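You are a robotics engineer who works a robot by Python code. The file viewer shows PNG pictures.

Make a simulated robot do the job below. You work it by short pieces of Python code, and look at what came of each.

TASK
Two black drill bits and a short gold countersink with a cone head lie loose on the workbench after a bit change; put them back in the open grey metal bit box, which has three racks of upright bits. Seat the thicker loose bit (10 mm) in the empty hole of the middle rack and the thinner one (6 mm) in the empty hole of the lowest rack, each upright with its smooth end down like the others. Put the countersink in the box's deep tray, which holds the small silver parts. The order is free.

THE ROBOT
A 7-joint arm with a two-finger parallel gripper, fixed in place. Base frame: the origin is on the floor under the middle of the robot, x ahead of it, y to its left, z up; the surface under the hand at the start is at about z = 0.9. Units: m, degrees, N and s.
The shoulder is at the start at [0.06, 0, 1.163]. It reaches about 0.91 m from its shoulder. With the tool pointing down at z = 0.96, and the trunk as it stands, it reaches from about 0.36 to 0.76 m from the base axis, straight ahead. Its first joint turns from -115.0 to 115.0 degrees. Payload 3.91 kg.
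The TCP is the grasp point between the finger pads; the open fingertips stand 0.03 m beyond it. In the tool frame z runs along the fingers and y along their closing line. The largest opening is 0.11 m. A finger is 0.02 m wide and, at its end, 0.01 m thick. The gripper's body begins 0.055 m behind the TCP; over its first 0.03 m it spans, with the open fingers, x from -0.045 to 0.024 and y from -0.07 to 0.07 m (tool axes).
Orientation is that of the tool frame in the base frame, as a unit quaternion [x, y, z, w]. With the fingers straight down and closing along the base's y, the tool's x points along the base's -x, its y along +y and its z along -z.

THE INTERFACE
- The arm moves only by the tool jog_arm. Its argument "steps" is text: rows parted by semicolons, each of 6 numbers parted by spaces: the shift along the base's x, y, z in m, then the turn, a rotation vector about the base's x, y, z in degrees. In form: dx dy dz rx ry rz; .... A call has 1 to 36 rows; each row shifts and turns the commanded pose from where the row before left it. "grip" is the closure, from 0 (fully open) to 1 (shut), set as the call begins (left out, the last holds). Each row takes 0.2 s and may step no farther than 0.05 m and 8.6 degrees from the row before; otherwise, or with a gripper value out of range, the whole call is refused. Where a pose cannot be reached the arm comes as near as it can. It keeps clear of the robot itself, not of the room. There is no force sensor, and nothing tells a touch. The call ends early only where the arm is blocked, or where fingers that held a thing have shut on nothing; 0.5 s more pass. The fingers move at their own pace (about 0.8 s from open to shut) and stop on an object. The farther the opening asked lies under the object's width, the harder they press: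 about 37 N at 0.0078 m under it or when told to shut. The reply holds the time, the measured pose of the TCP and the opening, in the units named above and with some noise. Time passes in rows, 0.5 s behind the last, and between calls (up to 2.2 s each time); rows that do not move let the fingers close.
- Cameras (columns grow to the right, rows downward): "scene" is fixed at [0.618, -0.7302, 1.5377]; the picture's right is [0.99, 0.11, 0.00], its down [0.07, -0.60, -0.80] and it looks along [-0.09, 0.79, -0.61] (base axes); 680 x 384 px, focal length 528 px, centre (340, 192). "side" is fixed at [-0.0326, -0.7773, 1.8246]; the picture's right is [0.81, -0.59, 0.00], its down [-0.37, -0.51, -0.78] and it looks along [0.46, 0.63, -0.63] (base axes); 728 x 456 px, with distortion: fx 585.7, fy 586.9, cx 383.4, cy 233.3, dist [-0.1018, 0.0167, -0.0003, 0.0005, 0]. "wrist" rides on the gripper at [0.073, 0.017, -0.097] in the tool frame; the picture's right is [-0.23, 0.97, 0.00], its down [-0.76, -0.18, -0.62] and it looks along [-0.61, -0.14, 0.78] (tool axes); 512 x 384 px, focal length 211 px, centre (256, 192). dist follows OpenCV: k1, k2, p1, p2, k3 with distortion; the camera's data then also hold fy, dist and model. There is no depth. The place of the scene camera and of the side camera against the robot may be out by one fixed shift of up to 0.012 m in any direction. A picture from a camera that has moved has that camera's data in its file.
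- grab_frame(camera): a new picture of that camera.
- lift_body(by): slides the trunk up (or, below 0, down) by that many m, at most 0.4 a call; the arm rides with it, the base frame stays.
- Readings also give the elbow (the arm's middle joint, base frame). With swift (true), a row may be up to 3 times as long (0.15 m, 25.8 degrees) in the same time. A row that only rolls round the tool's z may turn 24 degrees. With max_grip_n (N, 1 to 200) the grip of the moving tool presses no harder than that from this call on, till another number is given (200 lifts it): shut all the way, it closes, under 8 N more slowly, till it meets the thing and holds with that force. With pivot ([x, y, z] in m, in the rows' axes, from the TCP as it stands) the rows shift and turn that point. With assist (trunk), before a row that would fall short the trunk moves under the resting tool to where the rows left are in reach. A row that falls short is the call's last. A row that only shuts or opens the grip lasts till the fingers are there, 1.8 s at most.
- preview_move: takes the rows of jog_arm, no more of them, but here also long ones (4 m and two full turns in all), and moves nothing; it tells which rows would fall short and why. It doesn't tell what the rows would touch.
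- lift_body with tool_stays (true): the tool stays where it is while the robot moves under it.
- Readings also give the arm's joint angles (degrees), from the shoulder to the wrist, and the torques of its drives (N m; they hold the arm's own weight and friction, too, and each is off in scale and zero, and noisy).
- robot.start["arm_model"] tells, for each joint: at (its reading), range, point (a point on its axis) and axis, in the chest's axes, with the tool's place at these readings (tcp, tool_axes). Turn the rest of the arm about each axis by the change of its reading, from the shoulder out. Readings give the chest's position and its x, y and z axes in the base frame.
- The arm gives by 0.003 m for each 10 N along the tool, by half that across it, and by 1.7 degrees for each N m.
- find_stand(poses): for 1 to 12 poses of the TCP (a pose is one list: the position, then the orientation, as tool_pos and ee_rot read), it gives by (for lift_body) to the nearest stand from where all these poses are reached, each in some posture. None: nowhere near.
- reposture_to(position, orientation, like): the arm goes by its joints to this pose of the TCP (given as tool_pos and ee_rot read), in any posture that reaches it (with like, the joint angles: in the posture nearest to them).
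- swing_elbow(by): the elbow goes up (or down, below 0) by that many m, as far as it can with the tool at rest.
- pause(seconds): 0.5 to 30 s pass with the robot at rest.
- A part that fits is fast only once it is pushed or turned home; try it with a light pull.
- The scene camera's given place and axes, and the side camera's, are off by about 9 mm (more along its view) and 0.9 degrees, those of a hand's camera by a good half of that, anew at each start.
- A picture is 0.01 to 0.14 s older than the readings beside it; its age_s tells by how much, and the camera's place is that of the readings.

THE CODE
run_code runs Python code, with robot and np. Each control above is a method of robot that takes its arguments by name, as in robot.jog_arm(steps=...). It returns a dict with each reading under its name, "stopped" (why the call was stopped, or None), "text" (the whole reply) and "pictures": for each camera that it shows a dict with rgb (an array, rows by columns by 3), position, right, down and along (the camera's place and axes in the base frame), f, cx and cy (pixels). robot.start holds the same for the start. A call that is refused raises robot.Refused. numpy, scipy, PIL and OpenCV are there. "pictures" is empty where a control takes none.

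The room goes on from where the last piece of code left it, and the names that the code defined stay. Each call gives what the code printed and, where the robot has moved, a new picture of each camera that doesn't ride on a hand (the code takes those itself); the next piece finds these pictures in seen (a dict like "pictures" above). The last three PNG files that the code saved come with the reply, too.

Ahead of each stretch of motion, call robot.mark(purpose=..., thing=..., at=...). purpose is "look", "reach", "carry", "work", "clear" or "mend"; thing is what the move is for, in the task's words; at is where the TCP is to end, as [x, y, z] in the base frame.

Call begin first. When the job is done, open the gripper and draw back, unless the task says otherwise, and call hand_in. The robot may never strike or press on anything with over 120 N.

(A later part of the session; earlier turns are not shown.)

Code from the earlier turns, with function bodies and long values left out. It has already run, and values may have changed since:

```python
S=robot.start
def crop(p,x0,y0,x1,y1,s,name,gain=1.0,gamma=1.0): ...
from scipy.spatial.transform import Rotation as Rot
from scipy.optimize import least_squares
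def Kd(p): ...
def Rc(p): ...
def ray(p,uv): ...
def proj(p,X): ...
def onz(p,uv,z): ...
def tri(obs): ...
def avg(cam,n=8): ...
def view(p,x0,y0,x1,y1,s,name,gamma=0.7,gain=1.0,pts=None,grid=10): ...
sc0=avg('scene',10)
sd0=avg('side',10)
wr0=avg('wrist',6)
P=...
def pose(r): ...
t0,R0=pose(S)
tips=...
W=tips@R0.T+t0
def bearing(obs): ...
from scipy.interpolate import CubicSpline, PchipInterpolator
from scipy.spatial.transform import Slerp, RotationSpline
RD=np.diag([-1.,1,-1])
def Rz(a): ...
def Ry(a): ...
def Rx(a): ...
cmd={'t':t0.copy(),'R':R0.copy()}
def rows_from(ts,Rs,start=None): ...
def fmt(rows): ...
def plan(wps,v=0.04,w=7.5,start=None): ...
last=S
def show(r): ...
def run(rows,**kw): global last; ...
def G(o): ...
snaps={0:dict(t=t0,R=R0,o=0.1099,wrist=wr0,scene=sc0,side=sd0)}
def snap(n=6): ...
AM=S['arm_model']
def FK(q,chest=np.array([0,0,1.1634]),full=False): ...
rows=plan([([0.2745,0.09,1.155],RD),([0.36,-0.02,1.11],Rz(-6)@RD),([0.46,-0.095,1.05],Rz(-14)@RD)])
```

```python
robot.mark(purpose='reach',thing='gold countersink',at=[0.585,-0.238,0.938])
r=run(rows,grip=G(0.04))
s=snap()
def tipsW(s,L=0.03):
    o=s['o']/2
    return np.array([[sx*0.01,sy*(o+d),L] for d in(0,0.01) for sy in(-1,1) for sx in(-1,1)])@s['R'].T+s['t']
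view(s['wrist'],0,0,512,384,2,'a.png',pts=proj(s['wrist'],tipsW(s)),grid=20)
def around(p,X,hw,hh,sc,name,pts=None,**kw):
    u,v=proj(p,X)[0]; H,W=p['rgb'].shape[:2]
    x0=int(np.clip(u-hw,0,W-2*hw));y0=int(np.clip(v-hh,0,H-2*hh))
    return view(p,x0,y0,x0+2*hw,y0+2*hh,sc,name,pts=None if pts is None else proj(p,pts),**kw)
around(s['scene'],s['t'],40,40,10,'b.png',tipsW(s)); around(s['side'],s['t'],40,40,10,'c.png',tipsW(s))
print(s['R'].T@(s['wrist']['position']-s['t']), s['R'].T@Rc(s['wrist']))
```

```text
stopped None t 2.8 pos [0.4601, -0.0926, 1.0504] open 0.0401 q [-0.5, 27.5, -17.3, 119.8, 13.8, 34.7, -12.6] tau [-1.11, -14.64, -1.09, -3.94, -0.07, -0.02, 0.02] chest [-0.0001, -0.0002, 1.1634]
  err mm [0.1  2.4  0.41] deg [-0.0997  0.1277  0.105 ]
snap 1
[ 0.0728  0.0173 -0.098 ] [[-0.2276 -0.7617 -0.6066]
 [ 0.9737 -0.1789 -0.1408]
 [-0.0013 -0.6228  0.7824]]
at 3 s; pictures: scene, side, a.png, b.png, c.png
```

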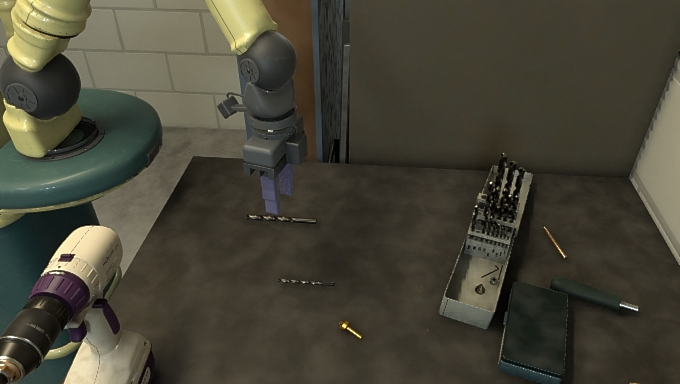

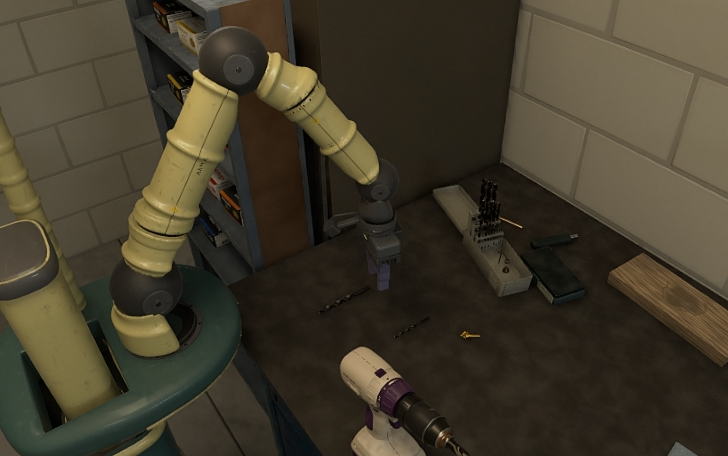

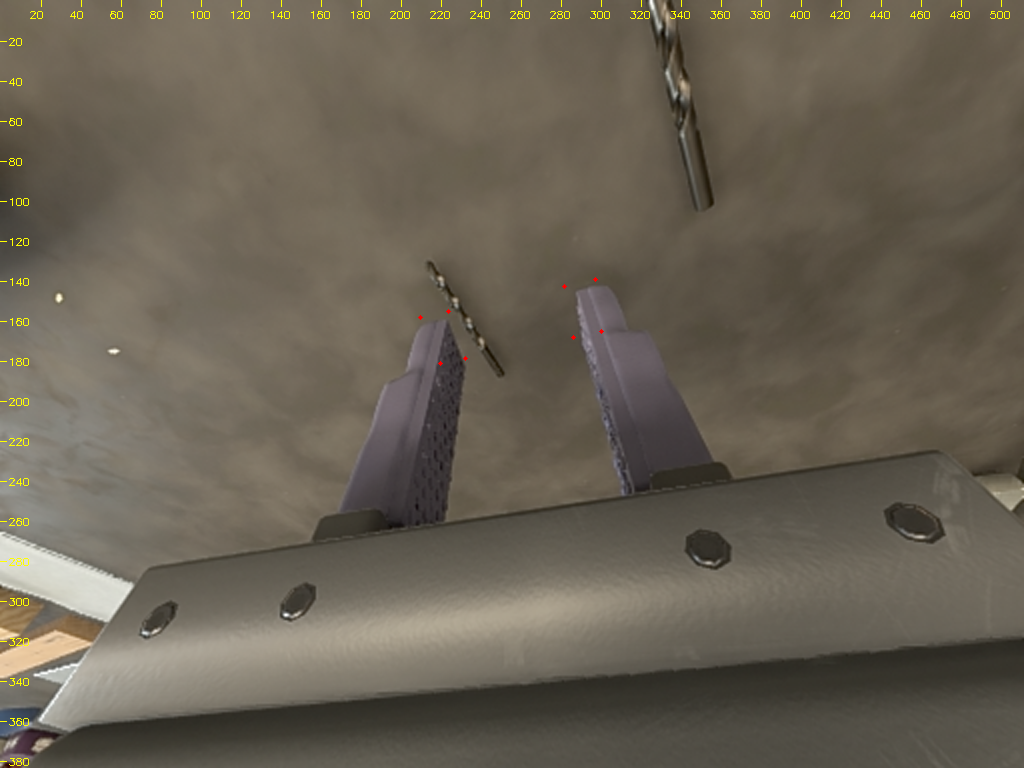

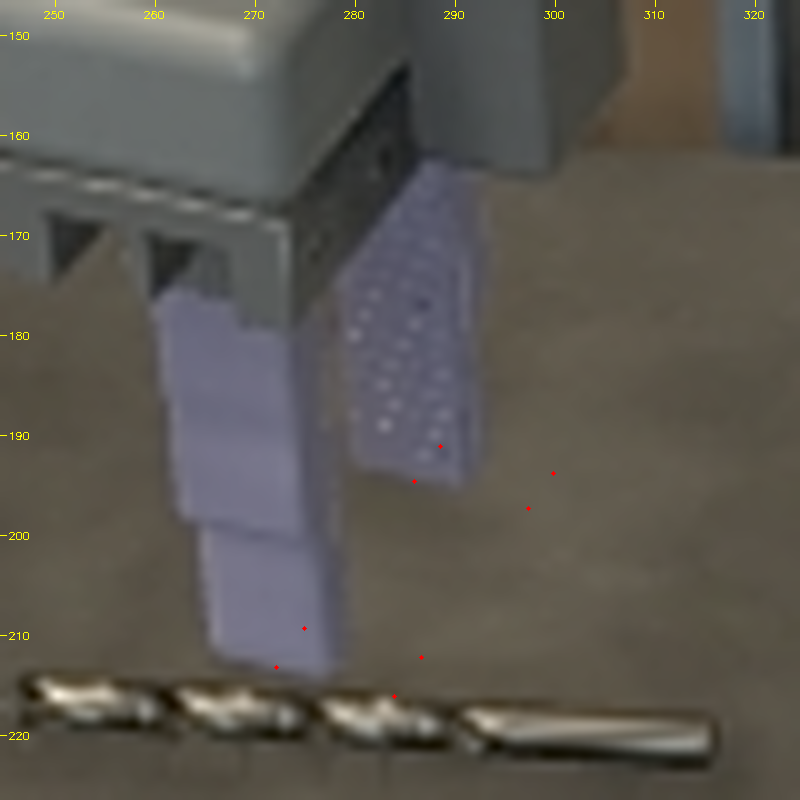

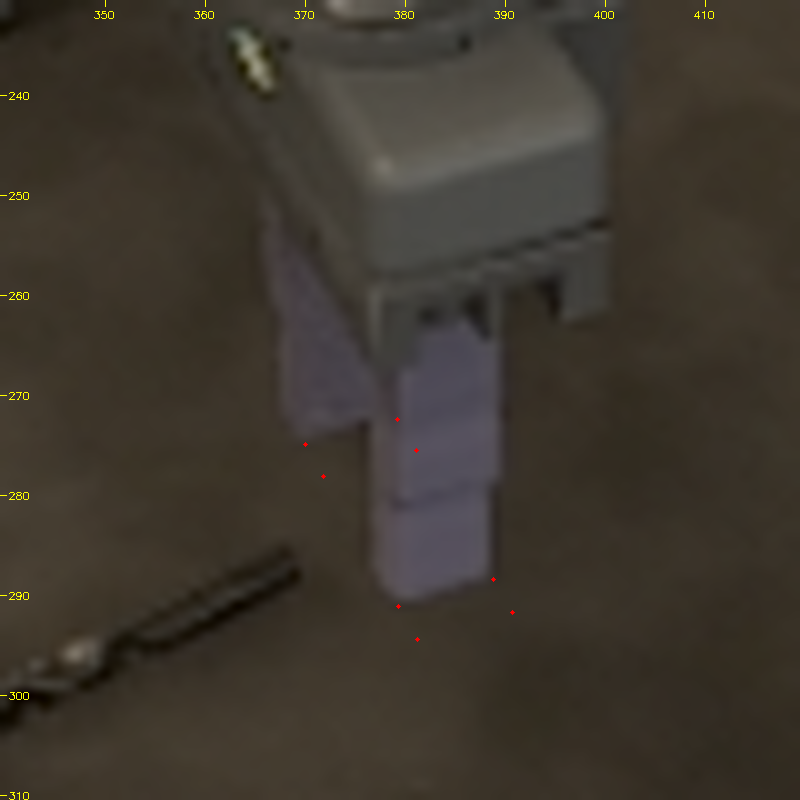

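```python
for i in range(3):
    g=robot.grab_frame(camera='wrist'); print(g['pictures']['wrist']['position'],g['pictures']['wrist']['along'])
print(g.keys(), g['text'])
print(cmd['R'].T@(s['wrist']['position']-cmd['t']), FK(last['joint angles'])[0])
view(s['wrist'],195,120,315,200,9,'a.png')
view(wr0,325,120,385,175,12,'b.png')
view(s['wrist'],320,60,380,115,12,'c.png')
def blob(p,u,v,r=4):
    g=p['rgb'].mean(2)[v-r:v+r+1,u-r:u+r+1]; g=np.clip(g-np.median(g)-0.25*(g.max()-np.median(g)),0,None)
    yy,xx=np.mgrid[v-r:v+r+1,u-r:u+r+1]; return np.array([(g*xx).sum(),(g*yy).sum()])/g.sum()
print(blob(wr0,22,199),blob(wr0,34,213),blob(s['wrist'],29,148),blob(s['wrist'],56,175))
```

```text
[ 0.3938 -0.0582  1.1485] [ 0.5534 -0.2837 -0.7831]
[ 0.3938 -0.0582  1.1485] [ 0.5534 -0.2837 -0.7831]
[ 0.3938 -0.0582  1.1485] [ 0.5534 -0.2837 -0.7831]
dict_keys(['stopped', 'text', 'taken', 'pictures']) taken
[ 0.0731  0.0197 -0.0985] [ 0.4596 -0.0938  1.0509]
[ 21.5929 198.5845] [ 34.2765 212.2744] [ 29.003  148.5177] [ 56.3936 175.1715]
at 3 s; pictures: a.png, b.png, c.png
```

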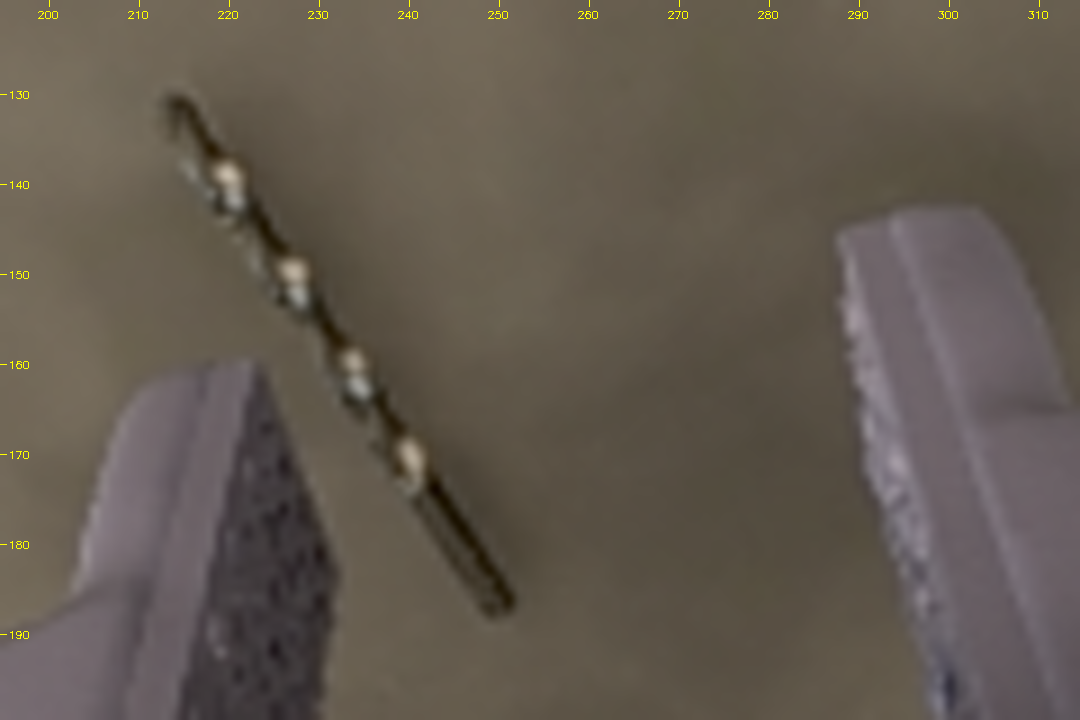

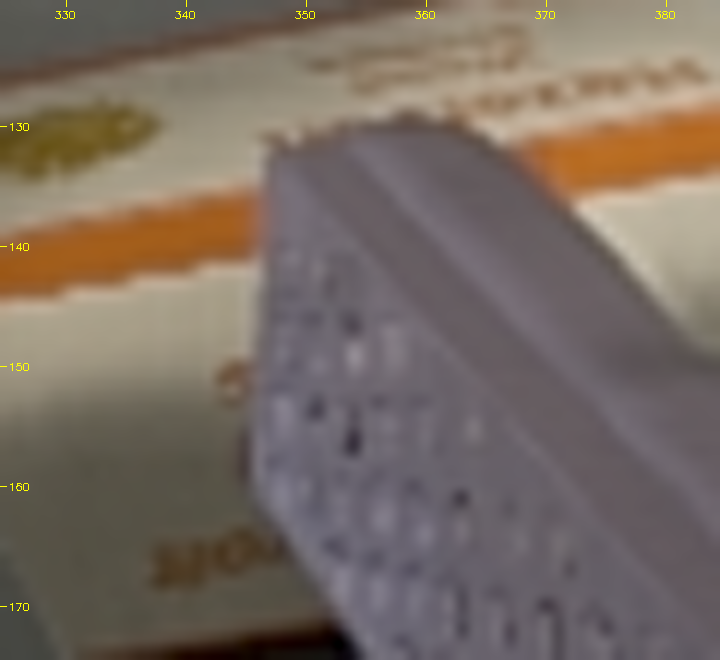

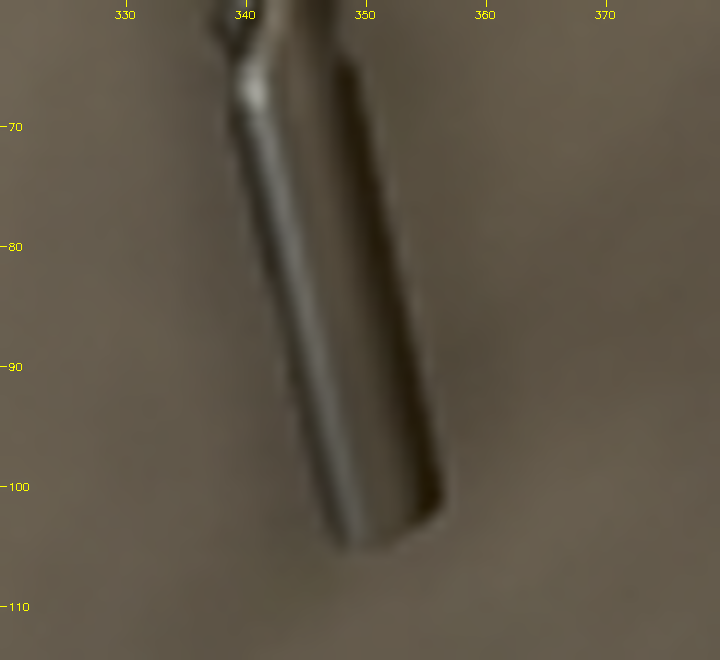

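```python
def mount():
    # nominal wrist camera in tool frame, averaged over readings
    Rm=Rot.from_matrix([s['R'].T@Rc(s['wrist']) for s in snaps.values()]).mean().as_matrix()
    tm=np.mean([s['R'].T@(s['wrist']['position']-s['t']) for s in snaps.values()]+[np.array([0.073,0.017,-0.097])]*3,0)
    return tm,Rm
tm,Rm=mount()
def hand(k):
    w=snaps[k]['wrist']; R=Rc(w)@Rm.T; return w['position']-R@tm,R
OBS=[] # (name,cam,snap,uv,sigma)
for k,(a,b) in P.items():
    sg=0.6 if k[:2] in('bi','sm','cs') else 1.2
    OBS+= [(k,'scene',0,a,sg),(k,'side',0,b,sg)]
OBS+=[('big_tip','wrist',0,(176.3,162.8),.6),('big_end','wrist',0,(203.3,211.5),.6),('big_end','wrist',1,(351.8,102.5),.7),
('sm_tip','wrist',1,(213.8,130),.6),('sm_end','wrist',1,(250.3,187),.6),
('chip1','wrist',0,(21.6,198.6),.5),('chip2','wrist',0,(34.3,212.3),.5),('chip1','wrist',1,(29.0,148.5),.5),('chip2','wrist',1,(56.4,175.2),.5),
('corner','scene',0,(192.7,156),.7),('corner','wrist',0,(261.3,20.3),.7),
('corner2','scene',0,(629.5,177.5),1.5),('corner2','side',0,(500.5,162),1.5)]
# finger observations: (cam,snap,sx,sy,outer,uv,sigma)
FO=[('wrist',0,1,-1,0,(173,170.3),.6),('wrist',0,-1,-1,0,(185.7,192.5),.6),('wrist',0,1,1,0,(346.8,132),.6),('wrist',0,-1,1,0,(345.6,160.5),.6),
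('wrist',1,1,-1,0,(223.3,159.3),.6),('wrist',1,-1,-1,0,(232.2,183),.8),('wrist',1,1,1,0,(287.5,145.2),.6),
('scene',0,1,1,0,(209.6,49.3),.6),('scene',0,-1,1,0,(219.5,49.6),.7),('scene',0,1,-1,1,(189.6,75.4),.8),('scene',0,-1,-1,1,(200.2,75.8),.8),
('scene',1,1,1,0,(279.8,193),.6),('scene',1,-1,1,0,(291,195.5),.6),('scene',1,1,-1,1,(265.7,212.2),.8),('scene',1,-1,-1,1,(277.3,214.8),.8),
('side',0,1,-1,1,(233.5,220.3),.8),('side',0,-1,-1,1,(243,216.7),.8),
('side',1,1,-1,1,(379.3,291.2),.8),('side',1,-1,-1,1,(388.7,288.6),.8),('side',1,1,1,0,(369.7,274.5),.8)]
ONT={'big_tip':(0.005,.001),'big_end':(0.005,.0004),'sm_tip':(0.003,.001),'sm_end':(0.003,.0004),'chip1':(0.0005,.001),'chip2':(0.0005,.001),'corner':(0,.001),'corner2':(0,.002),'cs_end':(0.003,.001)}
CAL={}
def camc(cam,k,x=None):
    x=CAL[cam] if x is None else x
    p=dict(snaps[k][cam]); R=Rc(p); t=p['position']+R@x[:3]; R=R@Rot.from_rotvec(x[3:6]).as_matrix()
    p['position']=t;p['right'],p['down'],p['along']=R.T
    p['f']=p['f']*(1+x[6]); 
    if 'fy' in p: p['fy']=p['fy']*(1+x[6])
    return p
PT={}
def BA(verbose=True,extra=None,fs=0.003):
    global tm,Rm
    tm,Rm=mount()
    names=sorted({o[0] for o in OBS})
    X0=[PT[n] if n in PT else tri([(snaps[o[2]][o[1]],o[3]) for o in OBS if o[0]==n])[0] for n in names]
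    x0=np.r_[np.zeros(21),0.03,0,0.01,0.91,np.ravel(X0)]
    H={k:hand(k) for k in snaps}
    keys={(o[1],o[2]) for o in OBS}|{(o[0],o[1]) for o in FO}
    def res(x,det=False):
        c={'scene':x[:7],'side':x[7:14],'wrist':x[14:21]};L,do,hw,zt=x[21:25];X=dict(zip(names,x[25:].reshape(-1,3)))
        C={k:camc(k[0],k[1],c[k[0]]) for k in keys};r=[];D=[]
        for key in sorted(keys):
            pts=[];uv=[];sg=[];lab=[]
            for o in OBS:
                if (o[1],o[2])==key: pts.append(X[o[0]]);uv.append(o[3]);sg.append(o[4]);lab.append(o[0])
            for cam,k,sx,sy,ou,u,s_ in FO:
                if (cam,k)==key: pts.append(H[k][0]+H[k][1]@np.array([sx*hw,sy*(snaps[k]['o']/2+do+ou*0.009),L]));uv.append(u);sg.append(s_);lab.append(('F',sx,sy))
            e=proj(C[key],pts)-np.array(uv); r.append((e/np.array(sg)[:,None]).ravel()); D+=[(key,l,ee) for l,ee in zip(lab,e)]
        for n,f in(('scene',1.3),('side',1.3),('wrist',0.6)): r.append(c[n]/np.array([.005*f,.005*f,.008*f,.009*f,.009*f,.009*f,fs]))
        r.append([(L-0.03)/0.003,do/0.001,(hw-.01)/.0007])
        r.append([(X[n][2]-zt-h)/s_ for n,(h,s_) in ONT.items() if n in X])
        if extra: r.append(extra(X,zt))
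        return D if det else np.concatenate(r)
    sol=least_squares(res,x0,x_scale=0.001,loss='soft_l1',f_scale=2);x=sol.x
    sd=np.sqrt(np.diag(np.linalg.pinv(sol.jac.T@sol.jac)))
    CAL.update(scene=x[:7],side=x[7:14],wrist=x[14:21],L=x[21],do=x[22],hw=x[23],zt=x[24])
    PT.update(dict(zip(names,x[25:].reshape(-1,3))))
    print('cost',sol.cost,'n',len(sol.fun)-len(x));print(CAL);print('sd wrist',sd[14:21],'L,do,hw,zt',sd[21:25])
    if verbose:
        for n,e in zip(names,sd[25:].reshape(-1,3)): print(n,PT[n],np.round(e*1000,1))
    for d in res(x,True):
        if np.abs(d[2]).max()>1.2: print('  res',d)
BA()
```

```text
cost 11.174655399753796 n 79
{'scene': array([0.0048, 0.0007, 0.0033, 0.0008, 0.0055, 0.0117, 0.0004]), 'side': array([ 0.0032,  0.0012,  0.0075, -0.0025,  0.0008,  0.0034,  0.0005]), 'wrist': array([-0.0025, -0.0013,  0.0056, -0.0017,  0.003 ,  0.0061,  0.0004]), 'L': np.float64(0.02634915264461916), 'do': np.float64(0.0007190043662628366), 'hw': np.float64(0.009767227387842196), 'zt': np.float64(0.9050970450011636)}
sd wrist [0.0004 0.0016 0.0023 0.0034 0.0023 0.0024 0.0029] L,do,hw,zt [0.0026 0.0003 0.0002 0.0029]
b1 [ 0.7981 -0.0291  1.0944] [3.1 5.5 5. ]
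b2 [ 0.8131 -0.0329  1.0838] [3.2 5.6 5.1]
b3 [ 0.828  -0.0368  1.0754] [3.4 5.7 5.2]
big_end [0.5001 0.0003 0.91  ] [0.9 0.8 3. ]
big_tip [0.3693 0.0006 0.9101] [1. 1. 3.]
chip1 [ 0.3741 -0.3639  0.9057] [0.9 1.9 3.1]
chip2 [ 0.414  -0.3729  0.9057] [0.9 2.  3.1]
corner [0.2026 0.1995 0.9048] [1.1 1.1 3.1]
corner2 [1.1163 0.202  0.9051] [5.4 5.8 3.6]
cs_end [ 0.6009 -0.2489  0.9083] [1.2 1.4 3.1]
cs_tip [ 0.5662 -0.2276  0.9128] [1.1 2.  3.7]
lid_l [0.8359 0.1798 0.9342] [4.3 8.2 7. ]
lid_r [0.9109 0.1618 0.9305] [5.1 8.6 7.4]
nut [ 0.8001 -0.1294  0.921 ] [3.4 5.2 6.4]
part [ 0.7776 -0.1477  0.9194] [3.2 4.9 6.2]
sm_end [ 0.5502 -0.1488  0.9082] [0.9 0.8 3. ]
sm_tip [ 0.4581 -0.1479  0.9077] [0.7 0.7 3. ]
tray_bl [ 0.7153 -0.192   0.908 ] [2.6 4.3 5.9]
tray_br [ 0.7804 -0.2159  0.9098] [3.1 4.4 6.3]
tray_tl [ 0.7186 -0.1913  0.9452] [2.6 4.2 5.6]
tray_tr [ 0.7868 -0.2145  0.9456] [3.1 4.4 6. ]
at 3 s; pictures: none, as the robot has not moved
```

```python
rows=plan([([0.55,-0.2,1.015],Rz(-26)@RD),([0.591,-0.2445,0.968],Rz(-31.5)@RD)])
r=run(rows,grip=G(0.028))
s=snap()
w=camc('wrist',2)
view(w,0,0,512,384,2,'a.png',pts=proj(w,[PT[k] for k in('cs_tip','cs_end','sm_end','sm_tip','chip1','chip2')]),grid=20)
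around(w,(PT['cs_tip']+PT['cs_end'])/2,50,50,10,'b.png',[PT[k] for k in('cs_tip','cs_end')])
around(camc('scene',2),s['t']-[0,0,0.02],40,40,10,'c.png',tipsW(s,CAL['L']))
print(hand(2)[0]-cmd['t'])
```

```text
stopped None t 4.7 pos [0.5915, -0.2451, 0.9684] open 0.0282 q [14.4, 55.1, -18.2, 80.3, 20.1, 48.1, -7.2] tau [-1.0, -22.05, -1.92, -4.54, -0.01, 0.01, -0.03] chest [-0.0, -0.0001, 1.1634]
  err mm [ 0.5  -0.6   0.41] deg [ 0.0933  0.3309 -0.1862]
snap 2
[-0.0008  0.      0.0017]
at 5 s; pictures: scene, side, a.png, b.png, c.png
```

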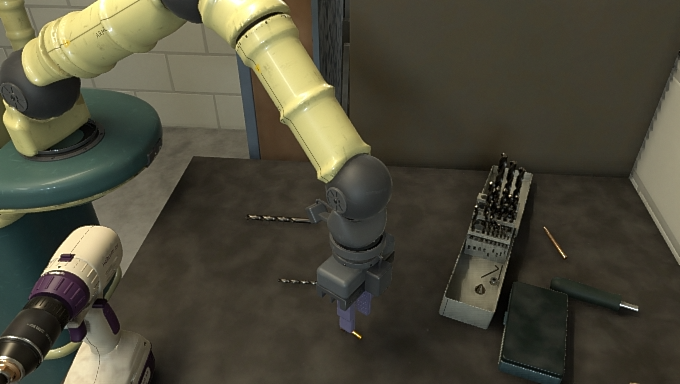

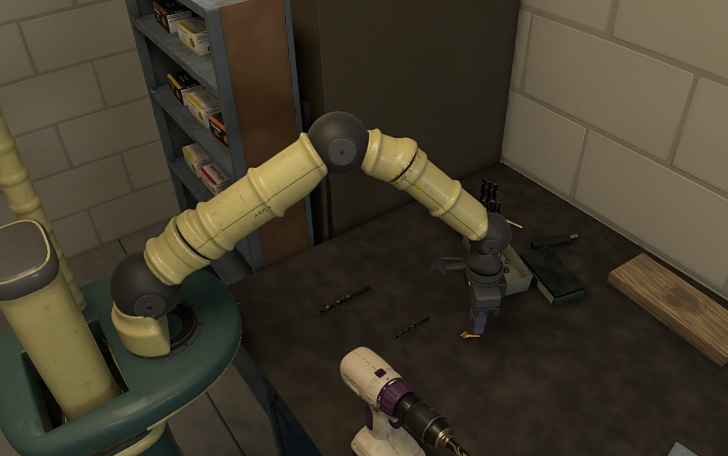

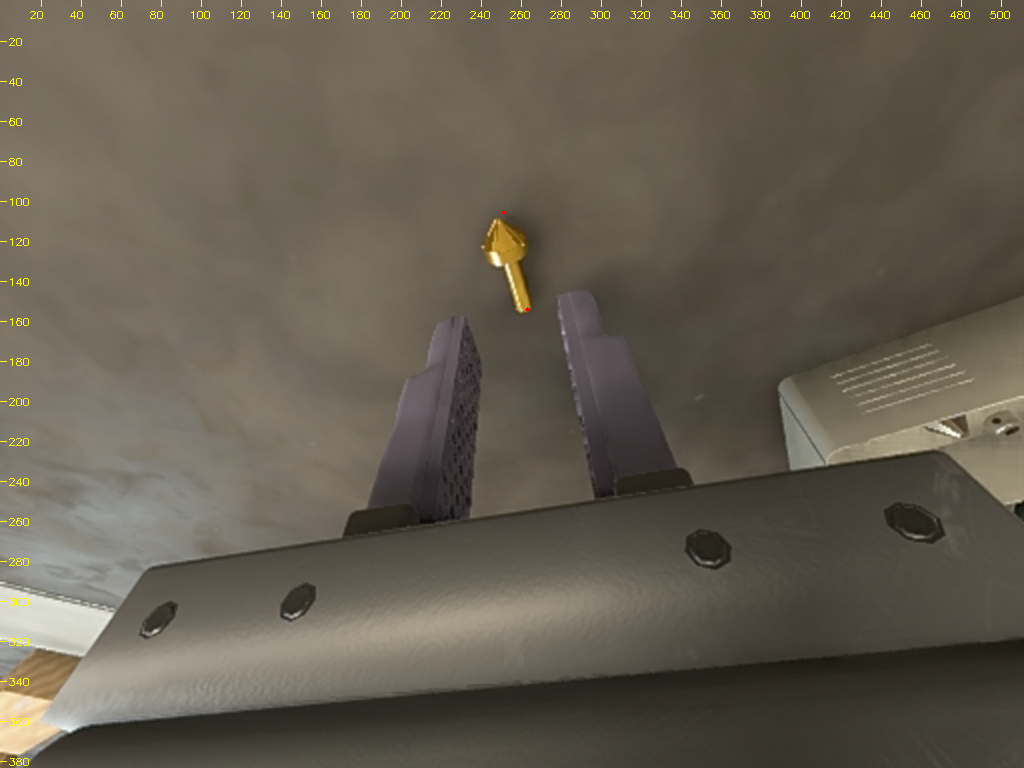

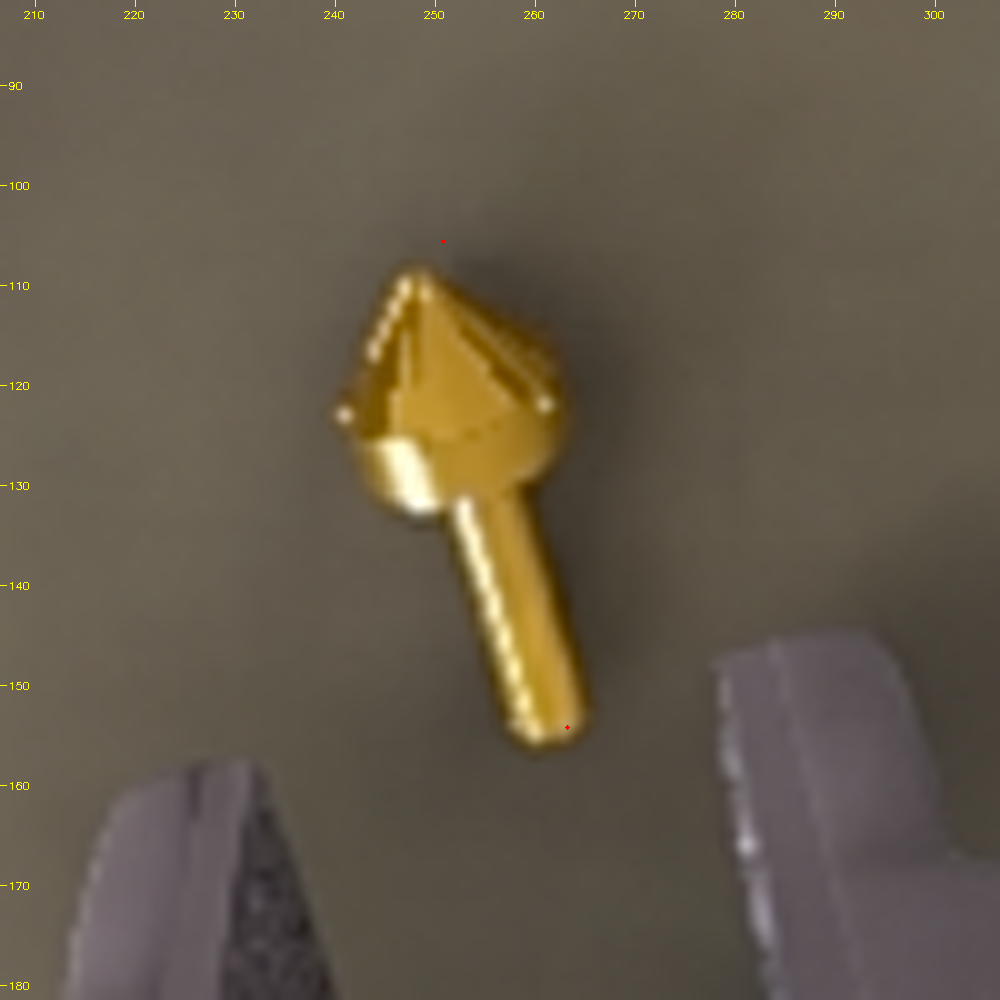

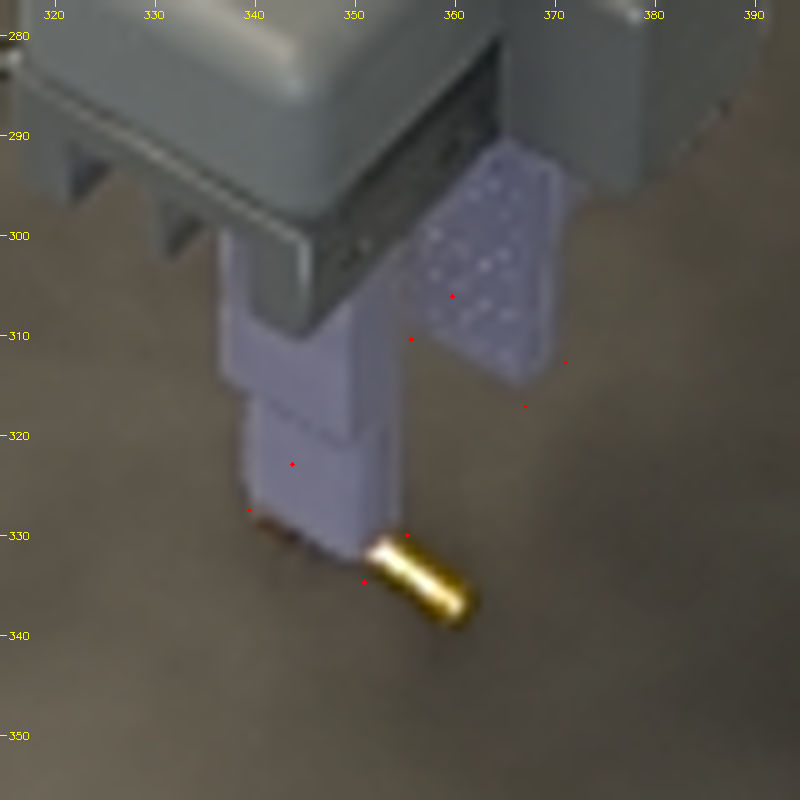

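```python
OBS+=[('cs_tip','wrist',2,(248,108.8),.6),('cs_end','wrist',2,(261.3,153.2),.6),('tray_bl','wrist',2,(389.5,192),2),('tray_tl','wrist',2,(413,228),2),
('speck','wrist',2,tuple(blob(s['wrist'],349,198)),.6),('speck','scene',0,tuple(blob(sc0,428,330,3)),.6)]
FO+=[('wrist',2,1,-1,0,(232.5,157.3),.6),('wrist',2,1,1,0,(277.8,147.5),.6),('scene',2,-1,1,0,(366.7,315.4),.6),('scene',2,1,-1,1,(339,326.7),.8),('scene',2,-1,-1,1,(350.3,333.2),.8)]
BA()
for k in snaps: print(k,snaps[k]['R'].T@(snaps[k]['wrist']['position']-snaps[k]['t']),hand(k)[0],snaps[k]['t'])
print(FK(last['joint angles'])[0])
around(camc('side',2),s['t']-[0,0,0.02],30,30,12,'c.png',tipsW(s,CAL['L']))
```

```text
cost 14.505002965948663 n 98
{'scene': array([0.0044, 0.0014, 0.0038, 0.001 , 0.0059, 0.0131, 0.0003]), 'side': array([ 0.003 ,  0.0006,  0.0067, -0.0032,  0.0012,  0.0045,  0.0005]), 'wrist': array([-0.0023, -0.0013,  0.0059, -0.0014,  0.0028,  0.0062,  0.0003]), 'L': np.float64(0.026307604090417665), 'do': np.float64(0.0006819923310593773), 'hw': np.float64(0.009734778653679808), 'zt': np.float64(0.9047611854219303)}
sd wrist [0.0004 0.0016 0.0022 0.0033 0.0022 0.0023 0.0028] L,do,hw,zt [0.0026 0.0002 0.0002 0.0028]
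b1 [ 0.7979 -0.0303  1.0943] [2.8 5.4 4.9]
b2 [ 0.8129 -0.0341  1.0837] [2.9 5.5 5.1]
b3 [ 0.8278 -0.038   1.0753] [3.1 5.6 5.2]
big_end [0.5002 0.0003 0.9097] [0.8 0.7 2.8]
big_tip [0.3694 0.0006 0.9098] [0.9 1.  2.9]
chip1 [ 0.3742 -0.3641  0.9054] [0.8 1.9 3. ]
chip2 [ 0.4141 -0.3731  0.9053] [0.9 2.  3. ]
corner [0.2027 0.1996 0.9045] [1.1 1.1 3. ]
corner2 [1.116  0.2004 0.9047] [4.8 5.6 3.5]
cs_end [ 0.5998 -0.2494  0.9079] [0.6 0.5 2.9]
cs_tip [ 0.566  -0.2299  0.9149] [0.4 0.4 2.9]
lid_l [0.8358 0.1786 0.9341] [4.1 8.1 6.9]
lid_r [0.9107 0.1605 0.9304] [4.8 8.5 7.2]
nut [ 0.7996 -0.1307  0.9212] [3.1 5.1 6.2]
part [ 0.7771 -0.149   0.9197] [2.8 4.8 6.1]
sm_end [ 0.5502 -0.1489  0.9079] [0.8 0.7 2.8]
sm_tip [ 0.4581 -0.148   0.9074] [0.6 0.7 2.8]
speck [ 0.6951 -0.2238  0.906 ] [1.  0.6 3. ]
tray_bl [ 0.7148 -0.1927  0.9073] [1.9 1.6 3.7]
tray_br [ 0.7798 -0.2172  0.9102] [2.8 4.3 6.1]
tray_tl [ 0.717  -0.1954  0.9483] [1.8 1.4 3.3]
tray_tr [ 0.7862 -0.2157  0.9459] [2.8 4.3 5.9]
0 [ 0.0719  0.0186 -0.098 ] [0.2755 0.1757 1.1614] [0.2745 0.1744 1.1611]
1 [ 0.0728  0.0173 -0.098 ] [ 0.4603 -0.0927  1.0508] [ 0.4601 -0.0926  1.0504]
2 [ 0.0744  0.0174 -0.0985] [ 0.5904 -0.2445  0.9694] [ 0.5915 -0.2451  0.9684]
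[ 0.5905 -0.2452  0.9685]
at 5 s; pictures: c.png
```

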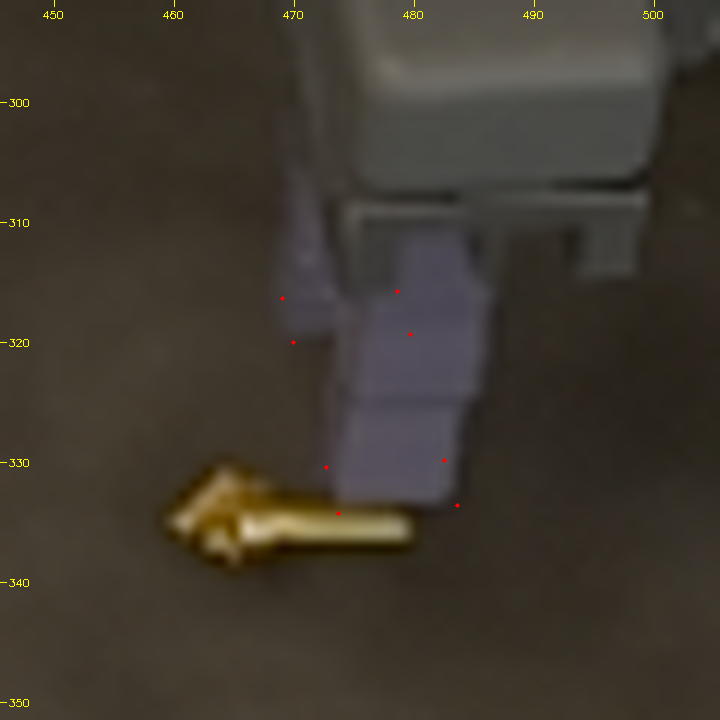

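```python
robot.mark(purpose='reach',thing='gold countersink',at=[0.59,-0.2435,0.9315])
r=run(plan([([0.59,-0.2435,0.9315],Rz(-30)@RD)],v=0.014))
r=run(np.zeros((1,6)),grip=1.0)
s=snap()
w=camc('wrist',3)
view(w,0,0,512,384,2,'a.png',grid=20)
around(w,(PT['cs_tip']+PT['cs_end'])/2,50,50,10,'b.png',[PT[k] for k in('cs_tip','cs_end')])
print(hand(3)[0]-cmd['t'])
```

```text
stopped None t 5.8 pos [0.5912, -0.2445, 0.9315] open 0.0282 q [14.4, 58.6, -18.0, 80.6, 22.4, 44.4, -10.4] tau [-0.34, -22.47, -1.75, -4.06, -0.06, -0.01, -0.05] chest [-0.0, -0.0007, 1.1633]
  err mm [ 1.19 -0.99 -0.01] deg [ 0.1403  0.081  -0.0177]
stopped None t 6.3 pos [0.5914, -0.2446, 0.9312] open 0.0043 q [14.4, 58.6, -18.0, 80.6, 22.3, 44.4, -10.3] tau [-0.6, -21.88, -1.87, -4.75, 0.03, 0.08, -0.03] chest [0.0003, -0.0004, 1.1633]
  err mm [ 1.39 -1.09 -0.31] deg [ 0.1403  0.081  -0.0177]
snap 3
[0.0007 0.0001 0.0001]
at 6 s; pictures: scene, side, a.png, b.png
```

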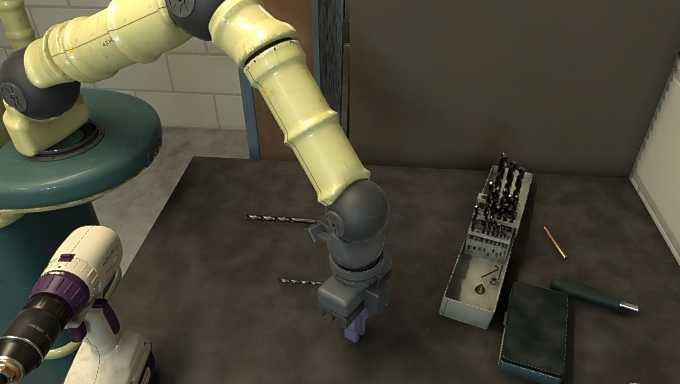

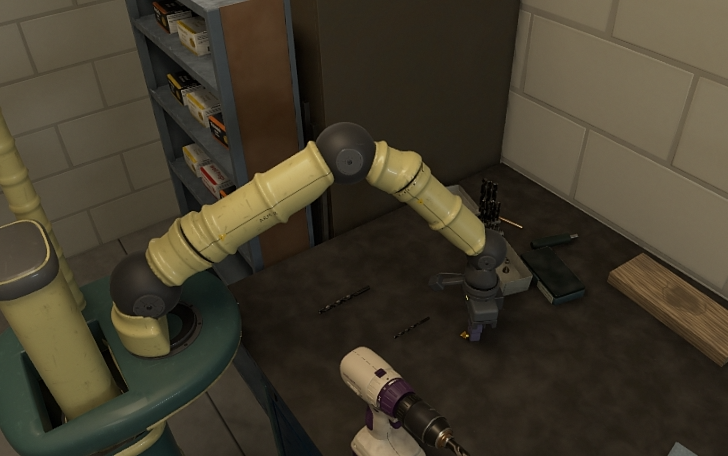

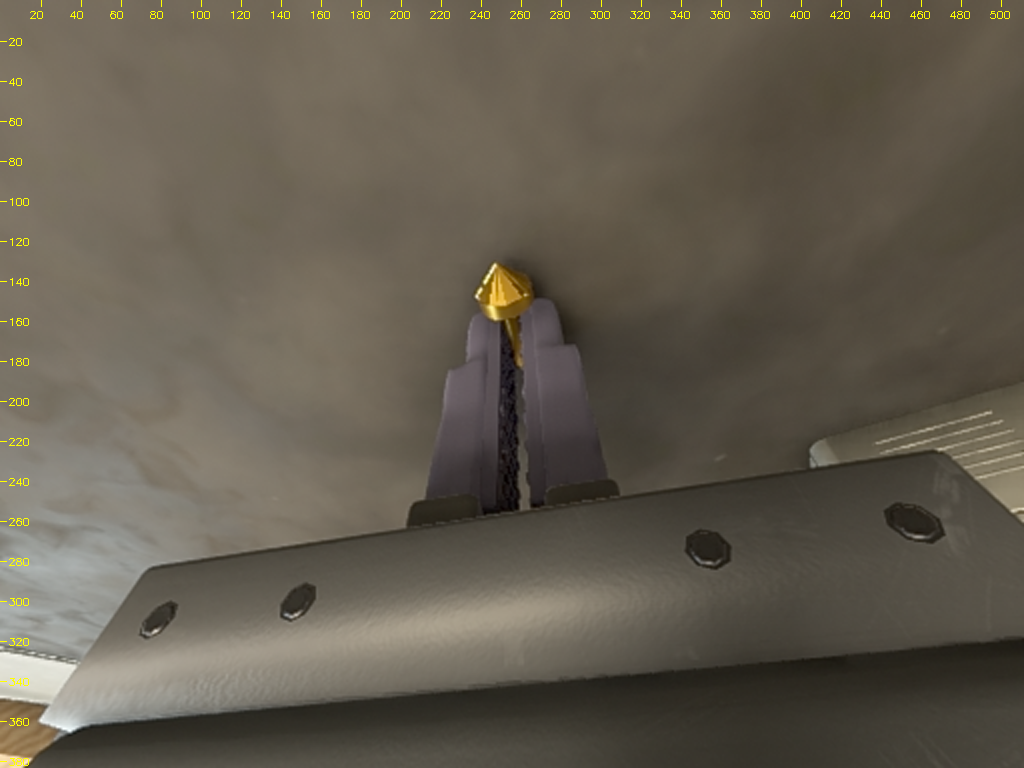

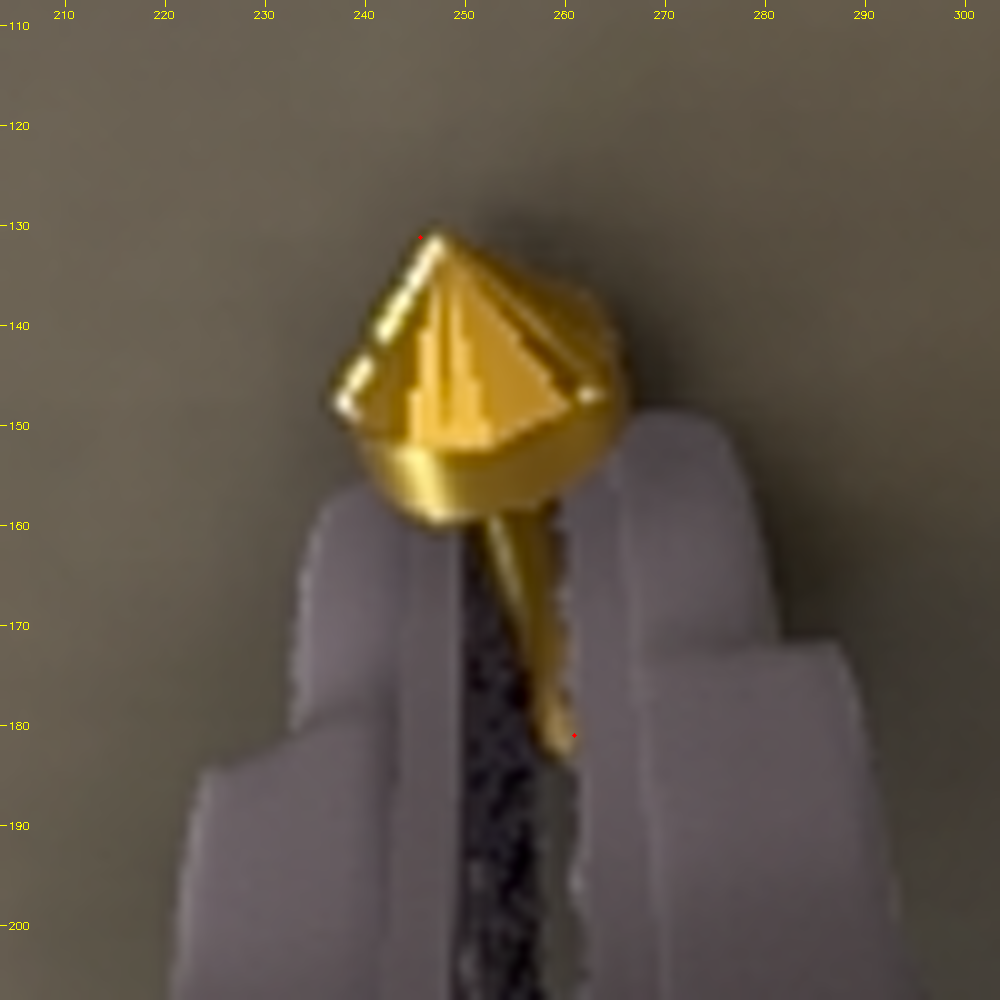

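```python
scC=camc('scene',0); sdC=camc('side',0)
Hm,e=tri([(scC,(479.7,213)),(sdC,(476.3,223.7))]);print(Hm,e)
Hl,e=tri([(scC,(477.5,231)),(sdC,(482.2,235.2))]);print(Hl,e)
for n,a,b in[('low front-left',(467,233.5),(476.3,239.3)),('low front-right',(509.3,243.7),(503.5,233.3)),('9.5 top',(490.5,182),(482.7,199.7)),('mid last top',(516,195.5),(498.5,202)),('tall back-left',(479,192.3),(469.3,210.5)),('6.5 base',(472.3,229.7),(478.7,235.7))]:
    print(n,*tri([(scC,a),(sdC,b)]))
def wcam(t,R):
    p=dict(snaps[0]['wrist']); x=CAL['wrist']; Rn=R@Rm; p['position']=t+R@tm+Rn@x[:3]; Rn=Rn@Rot.from_rotvec(x[3:6]).as_matrix()
    p['right'],p['down'],p['along']=Rn.T; p['f']=p['f']*(1+x[6]); return p
e1=np.array([0.955,-0.295,0]);e1/=np.linalg.norm(e1);e2=np.cross([0,0,1],e1);O=np.array([0.716,-0.193,0])
Rp=Rz(-17.2)@Ry(-12)@RD
tip=O+0.043*e1+0.028*e2+[0,0,0.912]; Tp=tip-Rp[:,2]*CAL['L']; print(Tp)
for dz in(0,0.05,0.08,0.11):
  for dx in (0,-0.04):
    c=wcam(Tp+[dx,0,dz],Rp); print(dz,dx,proj(c,[Hm,Hl]).ravel(),np.linalg.norm(c['position']-Hl))
rows=plan([([0.60,-0.24,0.98],Rz(-29)@RD),([0.68,-0.205,1.03],Rz(-22)@Ry(-7)@RD),(Tp+[-0.008,0.003,0.075],Rp),(Tp,Rp)])
print(robot.preview_move(steps=fmt(rows))['text'])
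```

```text
[ 0.7786 -0.0411  0.9836] [np.float64(1.7663618076349035e-06), np.float64(1.7663618076384756e-06)]
[ 0.7749 -0.0671  0.9675] [np.float64(0.0004328122576060223), np.float64(0.0004328122576062363)]
low front-left [ 0.7597 -0.0646  0.9598] [np.float64(0.0013819769099244659), np.float64(0.0013819769099243867)]
low front-right [ 0.8224 -0.0895  0.9645] [np.float64(0.000576950650310373), np.float64(0.0005769506503104017)]
9.5 top [ 0.7846 -0.0462  1.0514] [np.float64(0.0007863863813905711), np.float64(0.0007863863813903503)]
mid last top [ 0.8235 -0.0598  1.0371] [np.float64(7.901938349052371e-06), np.float64(7.901938349002896e-06)]
tall back-left [ 0.7766 -0.0164  1.0075] [np.float64(0.00020373578492635986), np.float64(0.00020373578492636704)]
6.5 base [ 0.7671 -0.0637  0.9671] [np.float64(0.000782177210162322), np.float64(0.0007821772101622241)]
[ 0.7601 -0.1773  0.9377]
0 0 [786.1123 173.274  578.7387 162.4573] 0.12670775037093093
0 -0.04 [656.9218 236.117  531.1184 217.2783] 0.15893539580296792
0.05 0 [577.8962  83.9728 471.1027  91.6154] 0.15207303881180534
0.05 -0.04 [536.8534 150.729  458.2444 147.8939] 0.1798104979372472
0.08 0 [514.8048  56.9137 433.9613  67.1703] 0.17253701692997267
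0.08 -0.04 [493.0013 119.5431 429.6552 120.6737] 0.19741992869535133
0.11 0 [471.4684  38.3273 407.029   49.4445] 0.1954784778146446
0.11 -0.04 [460.3717  96.3382 407.6353  99.7083] 0.21775546221326902
every row is in reach
at 6 s; pictures: scene, side
```

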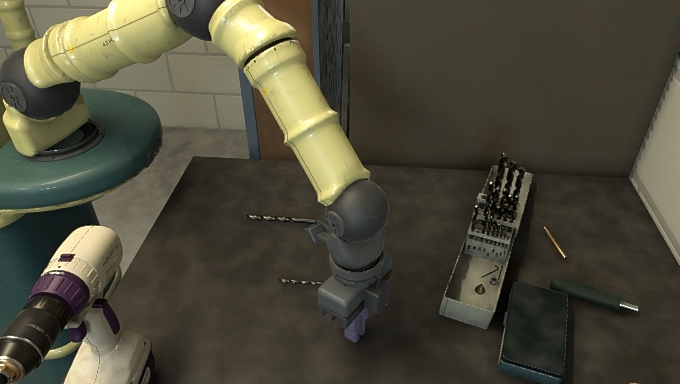

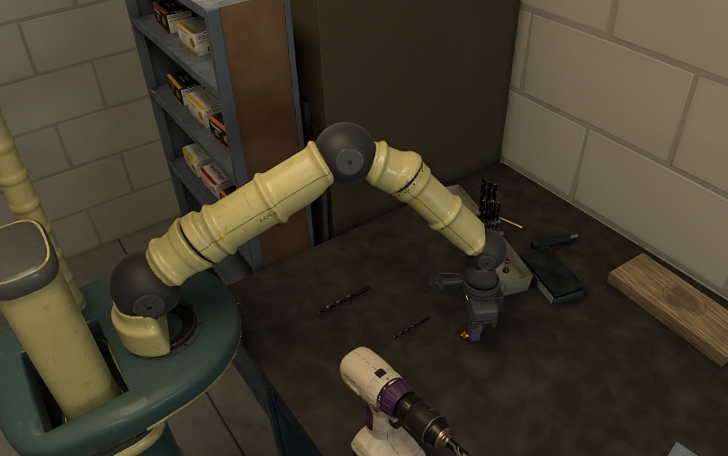

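```python
robot.mark(purpose='carry',thing='gold countersink',at=[float(v) for v in Tp])
rows=plan([([0.597,-0.241,0.975],Rz(-29)@RD),([0.675,-0.207,1.022],Rz(-21)@Ry(-7)@RD),(Tp+[-0.018,0.005,0.08],Rz(-14)@Ry(-12)@RD)])
r=run(rows)
s=snap(10)
w=camc('wrist',4)
view(w,0,0,512,384,2,'a.png',grid=20,pts=proj(w,[PT[k] for k in('tray_tl','tray_tr','tray_bl','part','nut')]+[Hm,Hl,tip]))
view(w,392,20,512,170,7,'b.png')
view(w,215,90,400,220,6,'c.png',pts=proj(w,[tip]))
print(hand(4)[0]-cmd['t'])
```

```text
stopped None t 8.2 pos [0.7413, -0.1719, 1.02] open 0.0 q [7.8, 62.7, -16.1, 52.1, 17.3, 55.0, -8.6] tau [-0.59, -24.08, -1.55, -5.86, 0.0, -0.23, 0.0] chest [-0.0, -0.0003, 1.1633]
  err mm [-0.82  0.42  2.27] deg [-0.2618  0.0021 -0.0051]
snap 4
[-0.0001 -0.0005  0.0031]
at 8 s; pictures: scene, side, a.png, b.png, c.png
```

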